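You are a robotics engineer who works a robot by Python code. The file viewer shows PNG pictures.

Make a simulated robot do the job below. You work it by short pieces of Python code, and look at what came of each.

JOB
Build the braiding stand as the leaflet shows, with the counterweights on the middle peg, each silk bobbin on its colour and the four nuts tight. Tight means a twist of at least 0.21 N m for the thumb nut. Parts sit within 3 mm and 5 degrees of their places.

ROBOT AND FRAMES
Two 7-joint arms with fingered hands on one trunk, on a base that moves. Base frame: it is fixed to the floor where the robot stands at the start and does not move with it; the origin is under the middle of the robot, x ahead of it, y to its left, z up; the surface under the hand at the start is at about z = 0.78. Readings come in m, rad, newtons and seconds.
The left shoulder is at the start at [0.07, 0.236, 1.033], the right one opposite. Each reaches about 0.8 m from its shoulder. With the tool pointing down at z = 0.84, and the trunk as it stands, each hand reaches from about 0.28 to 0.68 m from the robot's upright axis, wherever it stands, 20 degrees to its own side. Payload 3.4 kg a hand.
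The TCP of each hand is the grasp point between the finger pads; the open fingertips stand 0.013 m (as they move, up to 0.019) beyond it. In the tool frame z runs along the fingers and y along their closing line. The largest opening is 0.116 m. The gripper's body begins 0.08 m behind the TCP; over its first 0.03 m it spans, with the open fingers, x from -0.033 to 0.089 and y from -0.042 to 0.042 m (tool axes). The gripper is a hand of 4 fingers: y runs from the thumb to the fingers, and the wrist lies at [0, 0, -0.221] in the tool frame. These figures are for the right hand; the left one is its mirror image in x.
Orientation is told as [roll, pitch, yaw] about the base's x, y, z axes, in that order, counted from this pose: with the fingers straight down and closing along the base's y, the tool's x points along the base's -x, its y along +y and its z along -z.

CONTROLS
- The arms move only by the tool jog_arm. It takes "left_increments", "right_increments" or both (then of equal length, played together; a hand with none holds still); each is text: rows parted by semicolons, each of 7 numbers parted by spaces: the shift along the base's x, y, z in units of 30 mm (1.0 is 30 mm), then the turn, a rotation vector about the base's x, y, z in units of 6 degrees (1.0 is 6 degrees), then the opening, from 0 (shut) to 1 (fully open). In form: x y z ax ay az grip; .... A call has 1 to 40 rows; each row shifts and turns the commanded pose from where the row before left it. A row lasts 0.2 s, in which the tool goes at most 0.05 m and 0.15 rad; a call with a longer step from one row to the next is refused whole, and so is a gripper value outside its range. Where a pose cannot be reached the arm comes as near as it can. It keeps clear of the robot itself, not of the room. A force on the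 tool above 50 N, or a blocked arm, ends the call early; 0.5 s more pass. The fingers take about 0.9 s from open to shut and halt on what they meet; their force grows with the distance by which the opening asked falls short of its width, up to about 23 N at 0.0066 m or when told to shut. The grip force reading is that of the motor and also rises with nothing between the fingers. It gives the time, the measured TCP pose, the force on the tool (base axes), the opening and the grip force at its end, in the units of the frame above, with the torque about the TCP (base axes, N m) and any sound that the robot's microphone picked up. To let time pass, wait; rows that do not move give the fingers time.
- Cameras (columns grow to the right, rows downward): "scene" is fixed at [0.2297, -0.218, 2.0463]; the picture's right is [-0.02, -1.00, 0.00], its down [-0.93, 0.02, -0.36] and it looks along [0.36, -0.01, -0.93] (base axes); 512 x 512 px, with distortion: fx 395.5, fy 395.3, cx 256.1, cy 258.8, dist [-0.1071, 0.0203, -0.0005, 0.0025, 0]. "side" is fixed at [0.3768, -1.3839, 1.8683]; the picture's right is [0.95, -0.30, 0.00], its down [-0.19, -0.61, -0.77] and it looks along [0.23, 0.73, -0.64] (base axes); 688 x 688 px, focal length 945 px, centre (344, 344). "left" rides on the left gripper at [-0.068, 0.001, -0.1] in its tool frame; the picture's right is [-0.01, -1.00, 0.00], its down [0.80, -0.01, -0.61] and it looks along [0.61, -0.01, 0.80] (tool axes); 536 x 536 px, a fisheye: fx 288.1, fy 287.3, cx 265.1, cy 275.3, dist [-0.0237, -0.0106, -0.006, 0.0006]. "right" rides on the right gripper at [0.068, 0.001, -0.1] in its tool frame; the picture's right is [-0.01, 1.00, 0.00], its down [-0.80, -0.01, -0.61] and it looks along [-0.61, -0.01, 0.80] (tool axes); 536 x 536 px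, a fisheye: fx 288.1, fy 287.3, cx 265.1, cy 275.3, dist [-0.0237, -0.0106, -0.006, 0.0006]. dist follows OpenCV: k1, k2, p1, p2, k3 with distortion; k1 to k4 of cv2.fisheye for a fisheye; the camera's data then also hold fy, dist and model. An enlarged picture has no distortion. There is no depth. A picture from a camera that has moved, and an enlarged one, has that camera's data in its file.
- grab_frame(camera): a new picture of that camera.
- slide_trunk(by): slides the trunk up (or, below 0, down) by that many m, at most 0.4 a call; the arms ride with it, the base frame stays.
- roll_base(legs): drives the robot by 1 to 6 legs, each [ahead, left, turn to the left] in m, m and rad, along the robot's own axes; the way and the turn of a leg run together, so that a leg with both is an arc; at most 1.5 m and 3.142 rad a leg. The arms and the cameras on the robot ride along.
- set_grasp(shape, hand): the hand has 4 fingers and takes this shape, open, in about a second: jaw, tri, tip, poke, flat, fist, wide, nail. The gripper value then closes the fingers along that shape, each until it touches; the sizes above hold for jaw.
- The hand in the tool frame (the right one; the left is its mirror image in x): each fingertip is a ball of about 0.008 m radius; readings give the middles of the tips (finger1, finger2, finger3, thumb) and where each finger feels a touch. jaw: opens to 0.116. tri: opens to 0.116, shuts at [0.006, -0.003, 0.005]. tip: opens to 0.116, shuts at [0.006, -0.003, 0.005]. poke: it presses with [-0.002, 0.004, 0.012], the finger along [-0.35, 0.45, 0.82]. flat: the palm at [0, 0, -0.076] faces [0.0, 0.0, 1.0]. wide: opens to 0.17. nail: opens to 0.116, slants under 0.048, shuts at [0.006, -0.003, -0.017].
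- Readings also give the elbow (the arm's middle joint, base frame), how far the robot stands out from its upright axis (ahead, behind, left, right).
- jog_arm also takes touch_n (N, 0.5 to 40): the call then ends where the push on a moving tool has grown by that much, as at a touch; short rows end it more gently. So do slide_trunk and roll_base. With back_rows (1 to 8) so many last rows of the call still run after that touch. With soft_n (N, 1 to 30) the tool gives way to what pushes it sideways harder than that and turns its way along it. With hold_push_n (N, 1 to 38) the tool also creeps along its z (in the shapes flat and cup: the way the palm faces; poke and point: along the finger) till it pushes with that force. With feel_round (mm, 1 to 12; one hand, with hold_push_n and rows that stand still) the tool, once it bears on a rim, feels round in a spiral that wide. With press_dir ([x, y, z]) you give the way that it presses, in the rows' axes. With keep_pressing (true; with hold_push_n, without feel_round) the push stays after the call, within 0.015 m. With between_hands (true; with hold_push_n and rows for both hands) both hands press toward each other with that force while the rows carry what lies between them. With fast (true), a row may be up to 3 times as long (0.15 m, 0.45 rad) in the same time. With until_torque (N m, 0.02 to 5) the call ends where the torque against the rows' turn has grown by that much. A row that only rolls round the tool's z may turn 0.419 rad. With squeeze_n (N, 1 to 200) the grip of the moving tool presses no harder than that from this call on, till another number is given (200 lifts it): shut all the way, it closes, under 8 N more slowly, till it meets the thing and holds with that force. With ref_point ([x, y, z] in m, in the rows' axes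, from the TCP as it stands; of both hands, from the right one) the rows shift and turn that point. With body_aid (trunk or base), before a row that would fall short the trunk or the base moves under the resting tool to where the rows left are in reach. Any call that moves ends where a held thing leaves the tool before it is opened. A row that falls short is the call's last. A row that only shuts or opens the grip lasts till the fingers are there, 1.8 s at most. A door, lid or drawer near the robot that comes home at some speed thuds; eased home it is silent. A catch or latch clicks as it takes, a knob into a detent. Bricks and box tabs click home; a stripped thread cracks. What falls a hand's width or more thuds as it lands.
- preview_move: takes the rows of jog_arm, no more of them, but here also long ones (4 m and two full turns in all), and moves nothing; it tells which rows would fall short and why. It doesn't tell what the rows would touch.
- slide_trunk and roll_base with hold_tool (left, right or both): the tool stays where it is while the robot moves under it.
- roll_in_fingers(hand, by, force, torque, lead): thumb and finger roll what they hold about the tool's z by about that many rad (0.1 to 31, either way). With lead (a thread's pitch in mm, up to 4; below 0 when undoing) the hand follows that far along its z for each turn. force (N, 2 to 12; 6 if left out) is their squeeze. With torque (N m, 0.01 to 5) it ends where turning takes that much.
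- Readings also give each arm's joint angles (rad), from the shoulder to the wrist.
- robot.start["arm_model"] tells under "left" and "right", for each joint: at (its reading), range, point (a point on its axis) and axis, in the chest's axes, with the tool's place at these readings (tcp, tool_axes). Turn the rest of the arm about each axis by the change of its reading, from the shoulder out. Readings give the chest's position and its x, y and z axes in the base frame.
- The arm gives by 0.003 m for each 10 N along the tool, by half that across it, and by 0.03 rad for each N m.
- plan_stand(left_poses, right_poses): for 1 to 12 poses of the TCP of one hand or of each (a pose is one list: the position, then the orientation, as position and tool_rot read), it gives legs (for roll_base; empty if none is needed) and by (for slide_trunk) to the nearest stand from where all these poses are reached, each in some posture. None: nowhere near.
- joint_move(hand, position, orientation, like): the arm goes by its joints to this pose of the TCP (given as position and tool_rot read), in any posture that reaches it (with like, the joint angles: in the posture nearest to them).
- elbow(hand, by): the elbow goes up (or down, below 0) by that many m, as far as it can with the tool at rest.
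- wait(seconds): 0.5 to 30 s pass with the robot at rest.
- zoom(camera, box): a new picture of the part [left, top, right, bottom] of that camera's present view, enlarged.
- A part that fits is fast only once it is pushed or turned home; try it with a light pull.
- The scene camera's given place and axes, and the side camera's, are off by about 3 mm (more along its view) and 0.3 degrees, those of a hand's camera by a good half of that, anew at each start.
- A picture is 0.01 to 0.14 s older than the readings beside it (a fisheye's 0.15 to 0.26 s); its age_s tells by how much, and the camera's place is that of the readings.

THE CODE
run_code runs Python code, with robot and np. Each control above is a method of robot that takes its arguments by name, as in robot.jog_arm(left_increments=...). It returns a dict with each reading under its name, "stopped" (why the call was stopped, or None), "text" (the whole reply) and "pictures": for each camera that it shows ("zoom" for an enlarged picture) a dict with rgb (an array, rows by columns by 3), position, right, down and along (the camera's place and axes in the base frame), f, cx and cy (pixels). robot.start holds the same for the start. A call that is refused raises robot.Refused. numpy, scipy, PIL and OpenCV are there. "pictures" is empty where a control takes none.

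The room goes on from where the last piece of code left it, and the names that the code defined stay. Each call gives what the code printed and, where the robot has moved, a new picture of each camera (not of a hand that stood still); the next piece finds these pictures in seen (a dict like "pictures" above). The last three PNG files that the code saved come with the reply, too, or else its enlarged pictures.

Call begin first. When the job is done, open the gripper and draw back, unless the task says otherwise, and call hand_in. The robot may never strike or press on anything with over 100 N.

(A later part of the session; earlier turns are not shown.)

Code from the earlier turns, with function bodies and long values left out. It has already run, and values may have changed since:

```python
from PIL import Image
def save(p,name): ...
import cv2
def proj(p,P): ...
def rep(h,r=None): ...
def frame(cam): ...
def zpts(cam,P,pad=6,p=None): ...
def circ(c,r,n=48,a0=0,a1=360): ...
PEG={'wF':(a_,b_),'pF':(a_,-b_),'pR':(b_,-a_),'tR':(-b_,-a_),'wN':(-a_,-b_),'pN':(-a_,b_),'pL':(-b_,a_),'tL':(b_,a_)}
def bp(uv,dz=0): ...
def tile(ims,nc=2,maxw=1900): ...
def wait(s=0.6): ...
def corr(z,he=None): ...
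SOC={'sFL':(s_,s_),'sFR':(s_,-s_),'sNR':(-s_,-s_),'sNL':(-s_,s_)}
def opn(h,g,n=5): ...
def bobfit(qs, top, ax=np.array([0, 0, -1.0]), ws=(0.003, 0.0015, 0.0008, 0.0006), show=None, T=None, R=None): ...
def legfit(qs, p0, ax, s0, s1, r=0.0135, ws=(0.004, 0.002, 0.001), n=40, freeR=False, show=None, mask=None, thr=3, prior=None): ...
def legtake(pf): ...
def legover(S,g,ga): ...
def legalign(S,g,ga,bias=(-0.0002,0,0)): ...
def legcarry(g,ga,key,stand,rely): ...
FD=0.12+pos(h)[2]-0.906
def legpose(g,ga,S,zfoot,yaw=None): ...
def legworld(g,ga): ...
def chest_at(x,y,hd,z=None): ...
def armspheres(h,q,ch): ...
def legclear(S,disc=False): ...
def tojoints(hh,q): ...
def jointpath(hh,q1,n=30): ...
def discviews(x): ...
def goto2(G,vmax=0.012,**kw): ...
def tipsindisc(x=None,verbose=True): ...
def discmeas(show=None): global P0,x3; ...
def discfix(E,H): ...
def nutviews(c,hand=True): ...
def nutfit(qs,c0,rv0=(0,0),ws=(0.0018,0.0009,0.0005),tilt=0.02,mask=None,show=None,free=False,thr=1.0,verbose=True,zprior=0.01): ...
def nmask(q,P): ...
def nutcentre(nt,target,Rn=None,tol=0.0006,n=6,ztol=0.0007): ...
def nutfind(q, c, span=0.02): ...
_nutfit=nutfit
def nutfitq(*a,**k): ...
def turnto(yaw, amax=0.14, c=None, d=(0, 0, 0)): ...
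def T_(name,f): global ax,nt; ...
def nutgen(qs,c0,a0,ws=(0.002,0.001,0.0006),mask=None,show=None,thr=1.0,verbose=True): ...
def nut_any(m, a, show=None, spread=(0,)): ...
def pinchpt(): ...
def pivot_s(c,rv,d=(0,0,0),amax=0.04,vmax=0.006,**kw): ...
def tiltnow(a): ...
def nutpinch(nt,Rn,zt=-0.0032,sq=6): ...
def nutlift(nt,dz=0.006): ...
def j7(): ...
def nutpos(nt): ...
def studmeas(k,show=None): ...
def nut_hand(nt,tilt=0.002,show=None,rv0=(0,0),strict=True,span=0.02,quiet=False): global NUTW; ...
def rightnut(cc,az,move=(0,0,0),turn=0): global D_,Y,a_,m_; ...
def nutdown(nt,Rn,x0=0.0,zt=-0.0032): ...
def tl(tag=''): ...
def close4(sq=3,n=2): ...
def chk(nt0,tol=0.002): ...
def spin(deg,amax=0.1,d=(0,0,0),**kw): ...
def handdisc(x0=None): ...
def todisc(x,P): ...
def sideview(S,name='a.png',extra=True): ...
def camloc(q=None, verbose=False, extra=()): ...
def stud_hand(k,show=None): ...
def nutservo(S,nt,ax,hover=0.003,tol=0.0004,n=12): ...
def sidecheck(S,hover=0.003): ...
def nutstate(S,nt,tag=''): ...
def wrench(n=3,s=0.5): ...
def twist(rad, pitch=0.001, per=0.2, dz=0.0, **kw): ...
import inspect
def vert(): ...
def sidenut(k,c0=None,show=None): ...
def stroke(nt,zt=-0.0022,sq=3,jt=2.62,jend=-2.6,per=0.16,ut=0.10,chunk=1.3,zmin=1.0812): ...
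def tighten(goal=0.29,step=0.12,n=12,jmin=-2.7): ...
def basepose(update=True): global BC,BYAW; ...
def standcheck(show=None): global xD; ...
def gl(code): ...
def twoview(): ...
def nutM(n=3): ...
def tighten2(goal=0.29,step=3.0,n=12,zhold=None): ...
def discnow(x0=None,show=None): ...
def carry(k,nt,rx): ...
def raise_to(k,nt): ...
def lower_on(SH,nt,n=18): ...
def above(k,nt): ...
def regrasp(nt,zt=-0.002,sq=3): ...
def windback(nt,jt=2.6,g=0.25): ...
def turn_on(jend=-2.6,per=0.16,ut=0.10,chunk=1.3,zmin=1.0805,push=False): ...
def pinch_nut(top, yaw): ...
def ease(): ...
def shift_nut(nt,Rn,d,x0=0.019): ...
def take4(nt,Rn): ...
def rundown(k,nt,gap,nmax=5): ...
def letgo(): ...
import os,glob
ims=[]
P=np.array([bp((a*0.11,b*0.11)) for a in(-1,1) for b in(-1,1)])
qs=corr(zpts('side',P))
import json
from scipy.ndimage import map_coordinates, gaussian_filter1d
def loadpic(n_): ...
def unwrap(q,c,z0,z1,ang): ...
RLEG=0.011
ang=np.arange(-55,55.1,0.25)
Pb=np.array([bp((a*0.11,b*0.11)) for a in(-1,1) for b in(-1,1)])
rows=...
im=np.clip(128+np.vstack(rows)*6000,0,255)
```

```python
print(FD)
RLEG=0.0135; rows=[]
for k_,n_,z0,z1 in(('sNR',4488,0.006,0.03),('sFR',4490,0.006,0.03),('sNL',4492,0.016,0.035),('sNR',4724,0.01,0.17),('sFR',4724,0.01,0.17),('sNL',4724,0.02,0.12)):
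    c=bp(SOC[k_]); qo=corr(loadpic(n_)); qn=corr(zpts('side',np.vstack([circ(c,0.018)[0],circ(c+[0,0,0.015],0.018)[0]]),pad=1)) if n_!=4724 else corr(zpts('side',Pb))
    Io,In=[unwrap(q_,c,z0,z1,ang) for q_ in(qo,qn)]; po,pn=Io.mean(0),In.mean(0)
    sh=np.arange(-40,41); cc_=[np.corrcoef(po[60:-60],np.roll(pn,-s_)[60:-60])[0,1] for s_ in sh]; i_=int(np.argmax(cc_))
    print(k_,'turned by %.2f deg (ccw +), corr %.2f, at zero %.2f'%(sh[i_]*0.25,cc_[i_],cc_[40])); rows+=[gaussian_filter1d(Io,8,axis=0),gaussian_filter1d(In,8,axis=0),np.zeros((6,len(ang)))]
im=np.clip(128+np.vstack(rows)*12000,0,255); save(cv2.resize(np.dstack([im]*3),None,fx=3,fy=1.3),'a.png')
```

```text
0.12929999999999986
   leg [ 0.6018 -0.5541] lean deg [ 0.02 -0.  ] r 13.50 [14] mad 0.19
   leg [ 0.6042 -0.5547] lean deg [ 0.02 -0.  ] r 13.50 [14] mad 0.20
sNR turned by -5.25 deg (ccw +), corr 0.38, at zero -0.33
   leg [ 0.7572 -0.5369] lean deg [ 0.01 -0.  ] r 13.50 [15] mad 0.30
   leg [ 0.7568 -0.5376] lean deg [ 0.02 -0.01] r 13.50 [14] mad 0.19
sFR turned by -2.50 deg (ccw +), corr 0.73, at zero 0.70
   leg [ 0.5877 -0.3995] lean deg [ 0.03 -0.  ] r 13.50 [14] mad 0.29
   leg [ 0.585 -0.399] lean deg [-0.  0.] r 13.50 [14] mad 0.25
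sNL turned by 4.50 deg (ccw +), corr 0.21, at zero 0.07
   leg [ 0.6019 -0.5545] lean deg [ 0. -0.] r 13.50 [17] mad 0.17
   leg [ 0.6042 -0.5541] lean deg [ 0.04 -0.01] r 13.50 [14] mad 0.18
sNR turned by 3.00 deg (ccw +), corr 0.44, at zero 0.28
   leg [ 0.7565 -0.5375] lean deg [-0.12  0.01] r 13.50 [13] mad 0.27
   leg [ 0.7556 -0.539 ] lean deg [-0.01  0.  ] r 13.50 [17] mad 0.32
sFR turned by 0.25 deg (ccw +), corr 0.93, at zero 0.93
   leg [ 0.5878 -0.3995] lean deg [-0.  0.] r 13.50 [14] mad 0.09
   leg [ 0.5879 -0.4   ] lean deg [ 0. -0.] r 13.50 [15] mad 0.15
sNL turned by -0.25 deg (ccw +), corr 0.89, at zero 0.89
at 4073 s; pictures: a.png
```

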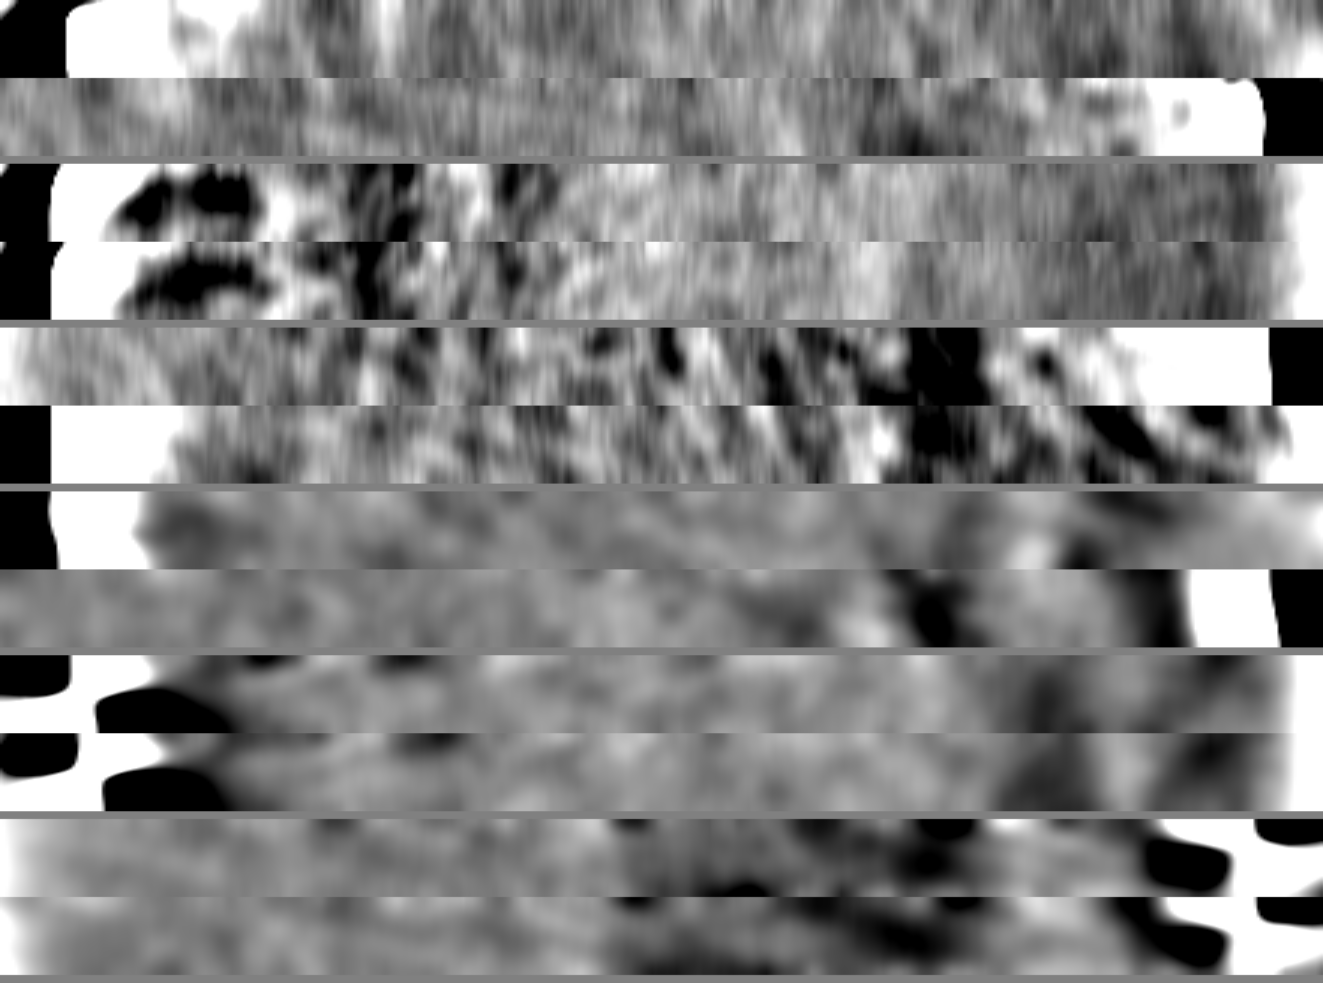

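```python
opn('left',1.0); opn('right',1.0); r=wait(5); rep('left'); rep('right')
basepose()
for k_ in('sNR','sFL','sFR','sNL'):
    c0=np.r_[bp(SOC[k_])[:2],1.0818]; V=nutviews(c0,hand=False); x_=_nutfit(V,c0,ws=(0.0018,0.001,0.0005),tilt=0.02,verbose=False)
    print(k_,'nut top off its place (mm)',((x_[:3]-c0)*1e3).round(2),'tilt',np.degrees(x_[3:5]).round(1))
a_=robot.start['pictures']
save(tile([cv2.resize(np.asarray(v),(700,700)) for v in(a_['scene']['rgb'],frame('scene')['rgb'],a_['side']['rgb'],frame('side')['rgb'])],2),'a.png')
```

```text
L t 4082.5 p [ 0.5164 -0.0949  1.1409] rot [ 0.1  0.4 48.2] F [-0.6, -0.4, -0.2] M [0.01, 0.01, -0.01] gap 0.1159 gf 0.0  
R t 4082.5 p [ 0.1586 -0.638   1.3443] rot [ 0.   0.6 -0.2] F [-0.1, 0.2, 0.7] M [0.0, -0.01, 0.02] gap 0.1159 gf 0.1  
   base moved in all [1.06 0.43 0.  ] deg -0.2 n 345 mad 0.10
sNR nut top off its place (mm) [ 0.22 -0.21 -0.21] tilt [0.  0.1]
sFL nut top off its place (mm) [ 0.45  0.11 -0.19] tilt [0.  0.2]
sFR nut top off its place (mm) [ 0.56 -0.25 -0.28] tilt [0. 0.]
sNL nut top off its place (mm) [ 0.4   0.27 -0.13] tilt [-0.   0.2]
at 4083 s; pictures: scene, right, left, side, a.png
```

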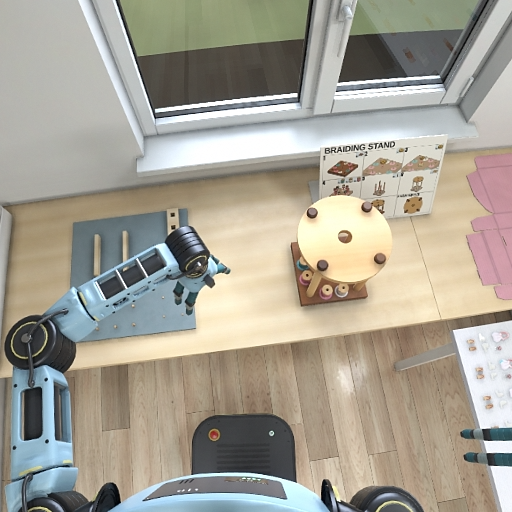

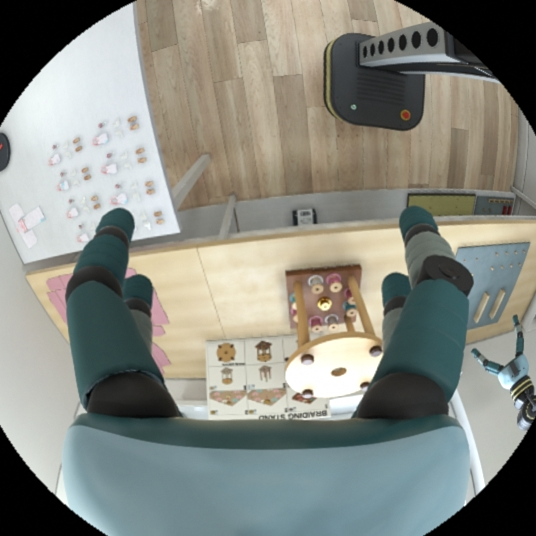

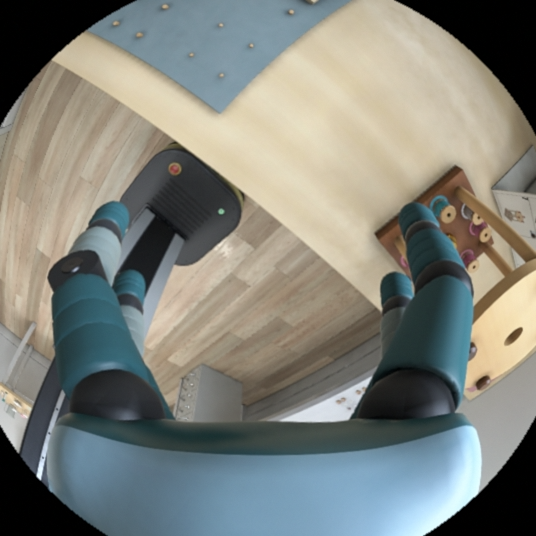

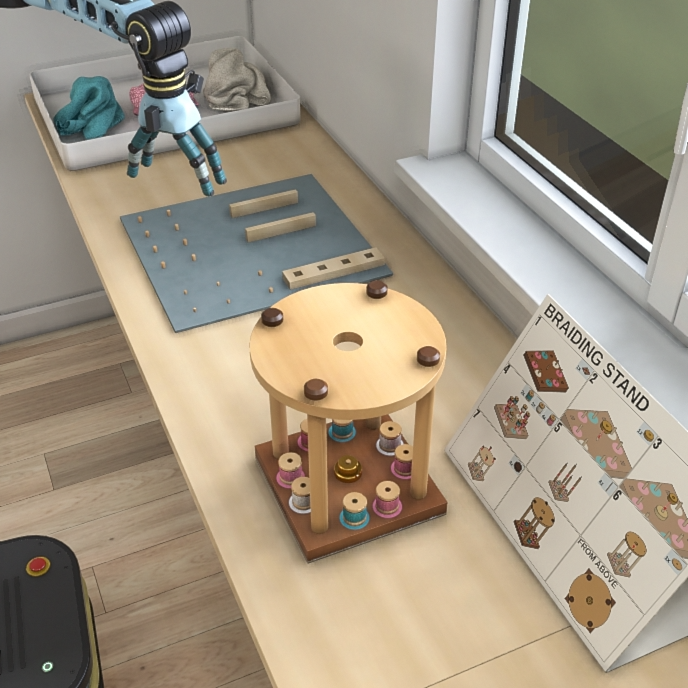

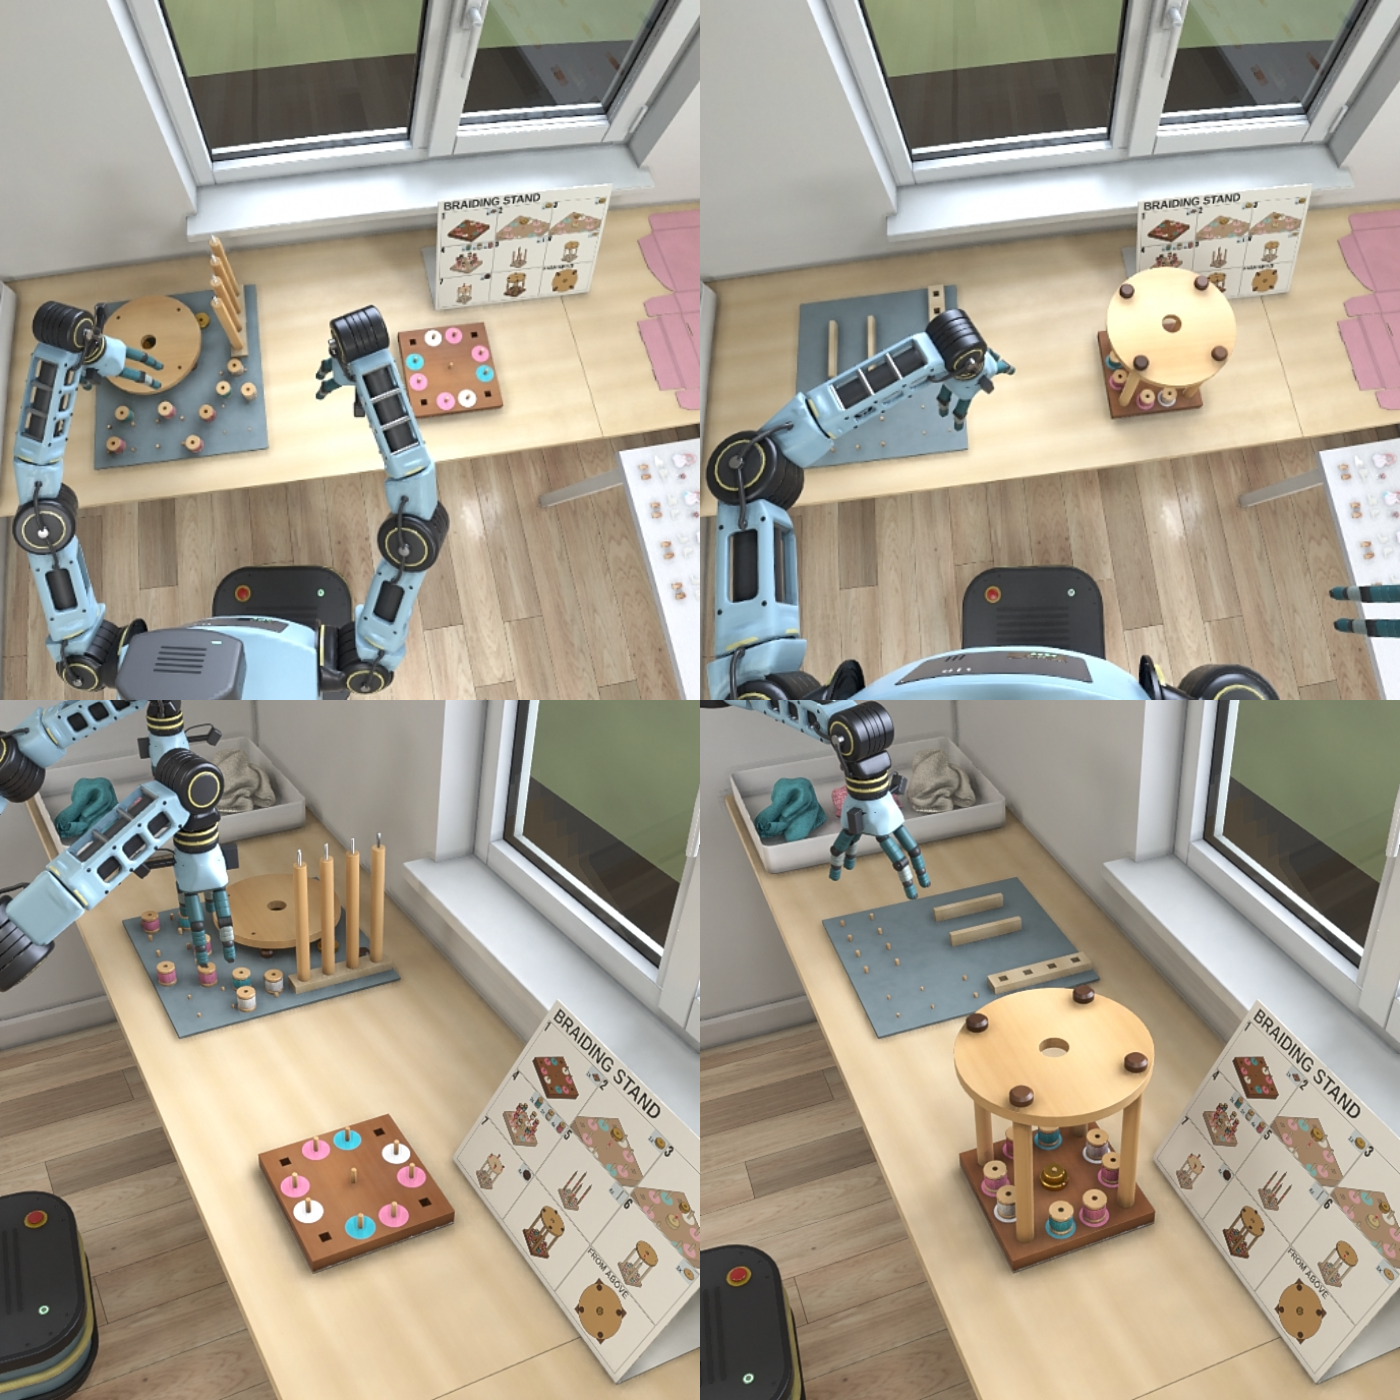

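Request:
hand_in()

```text
Handed in.
```

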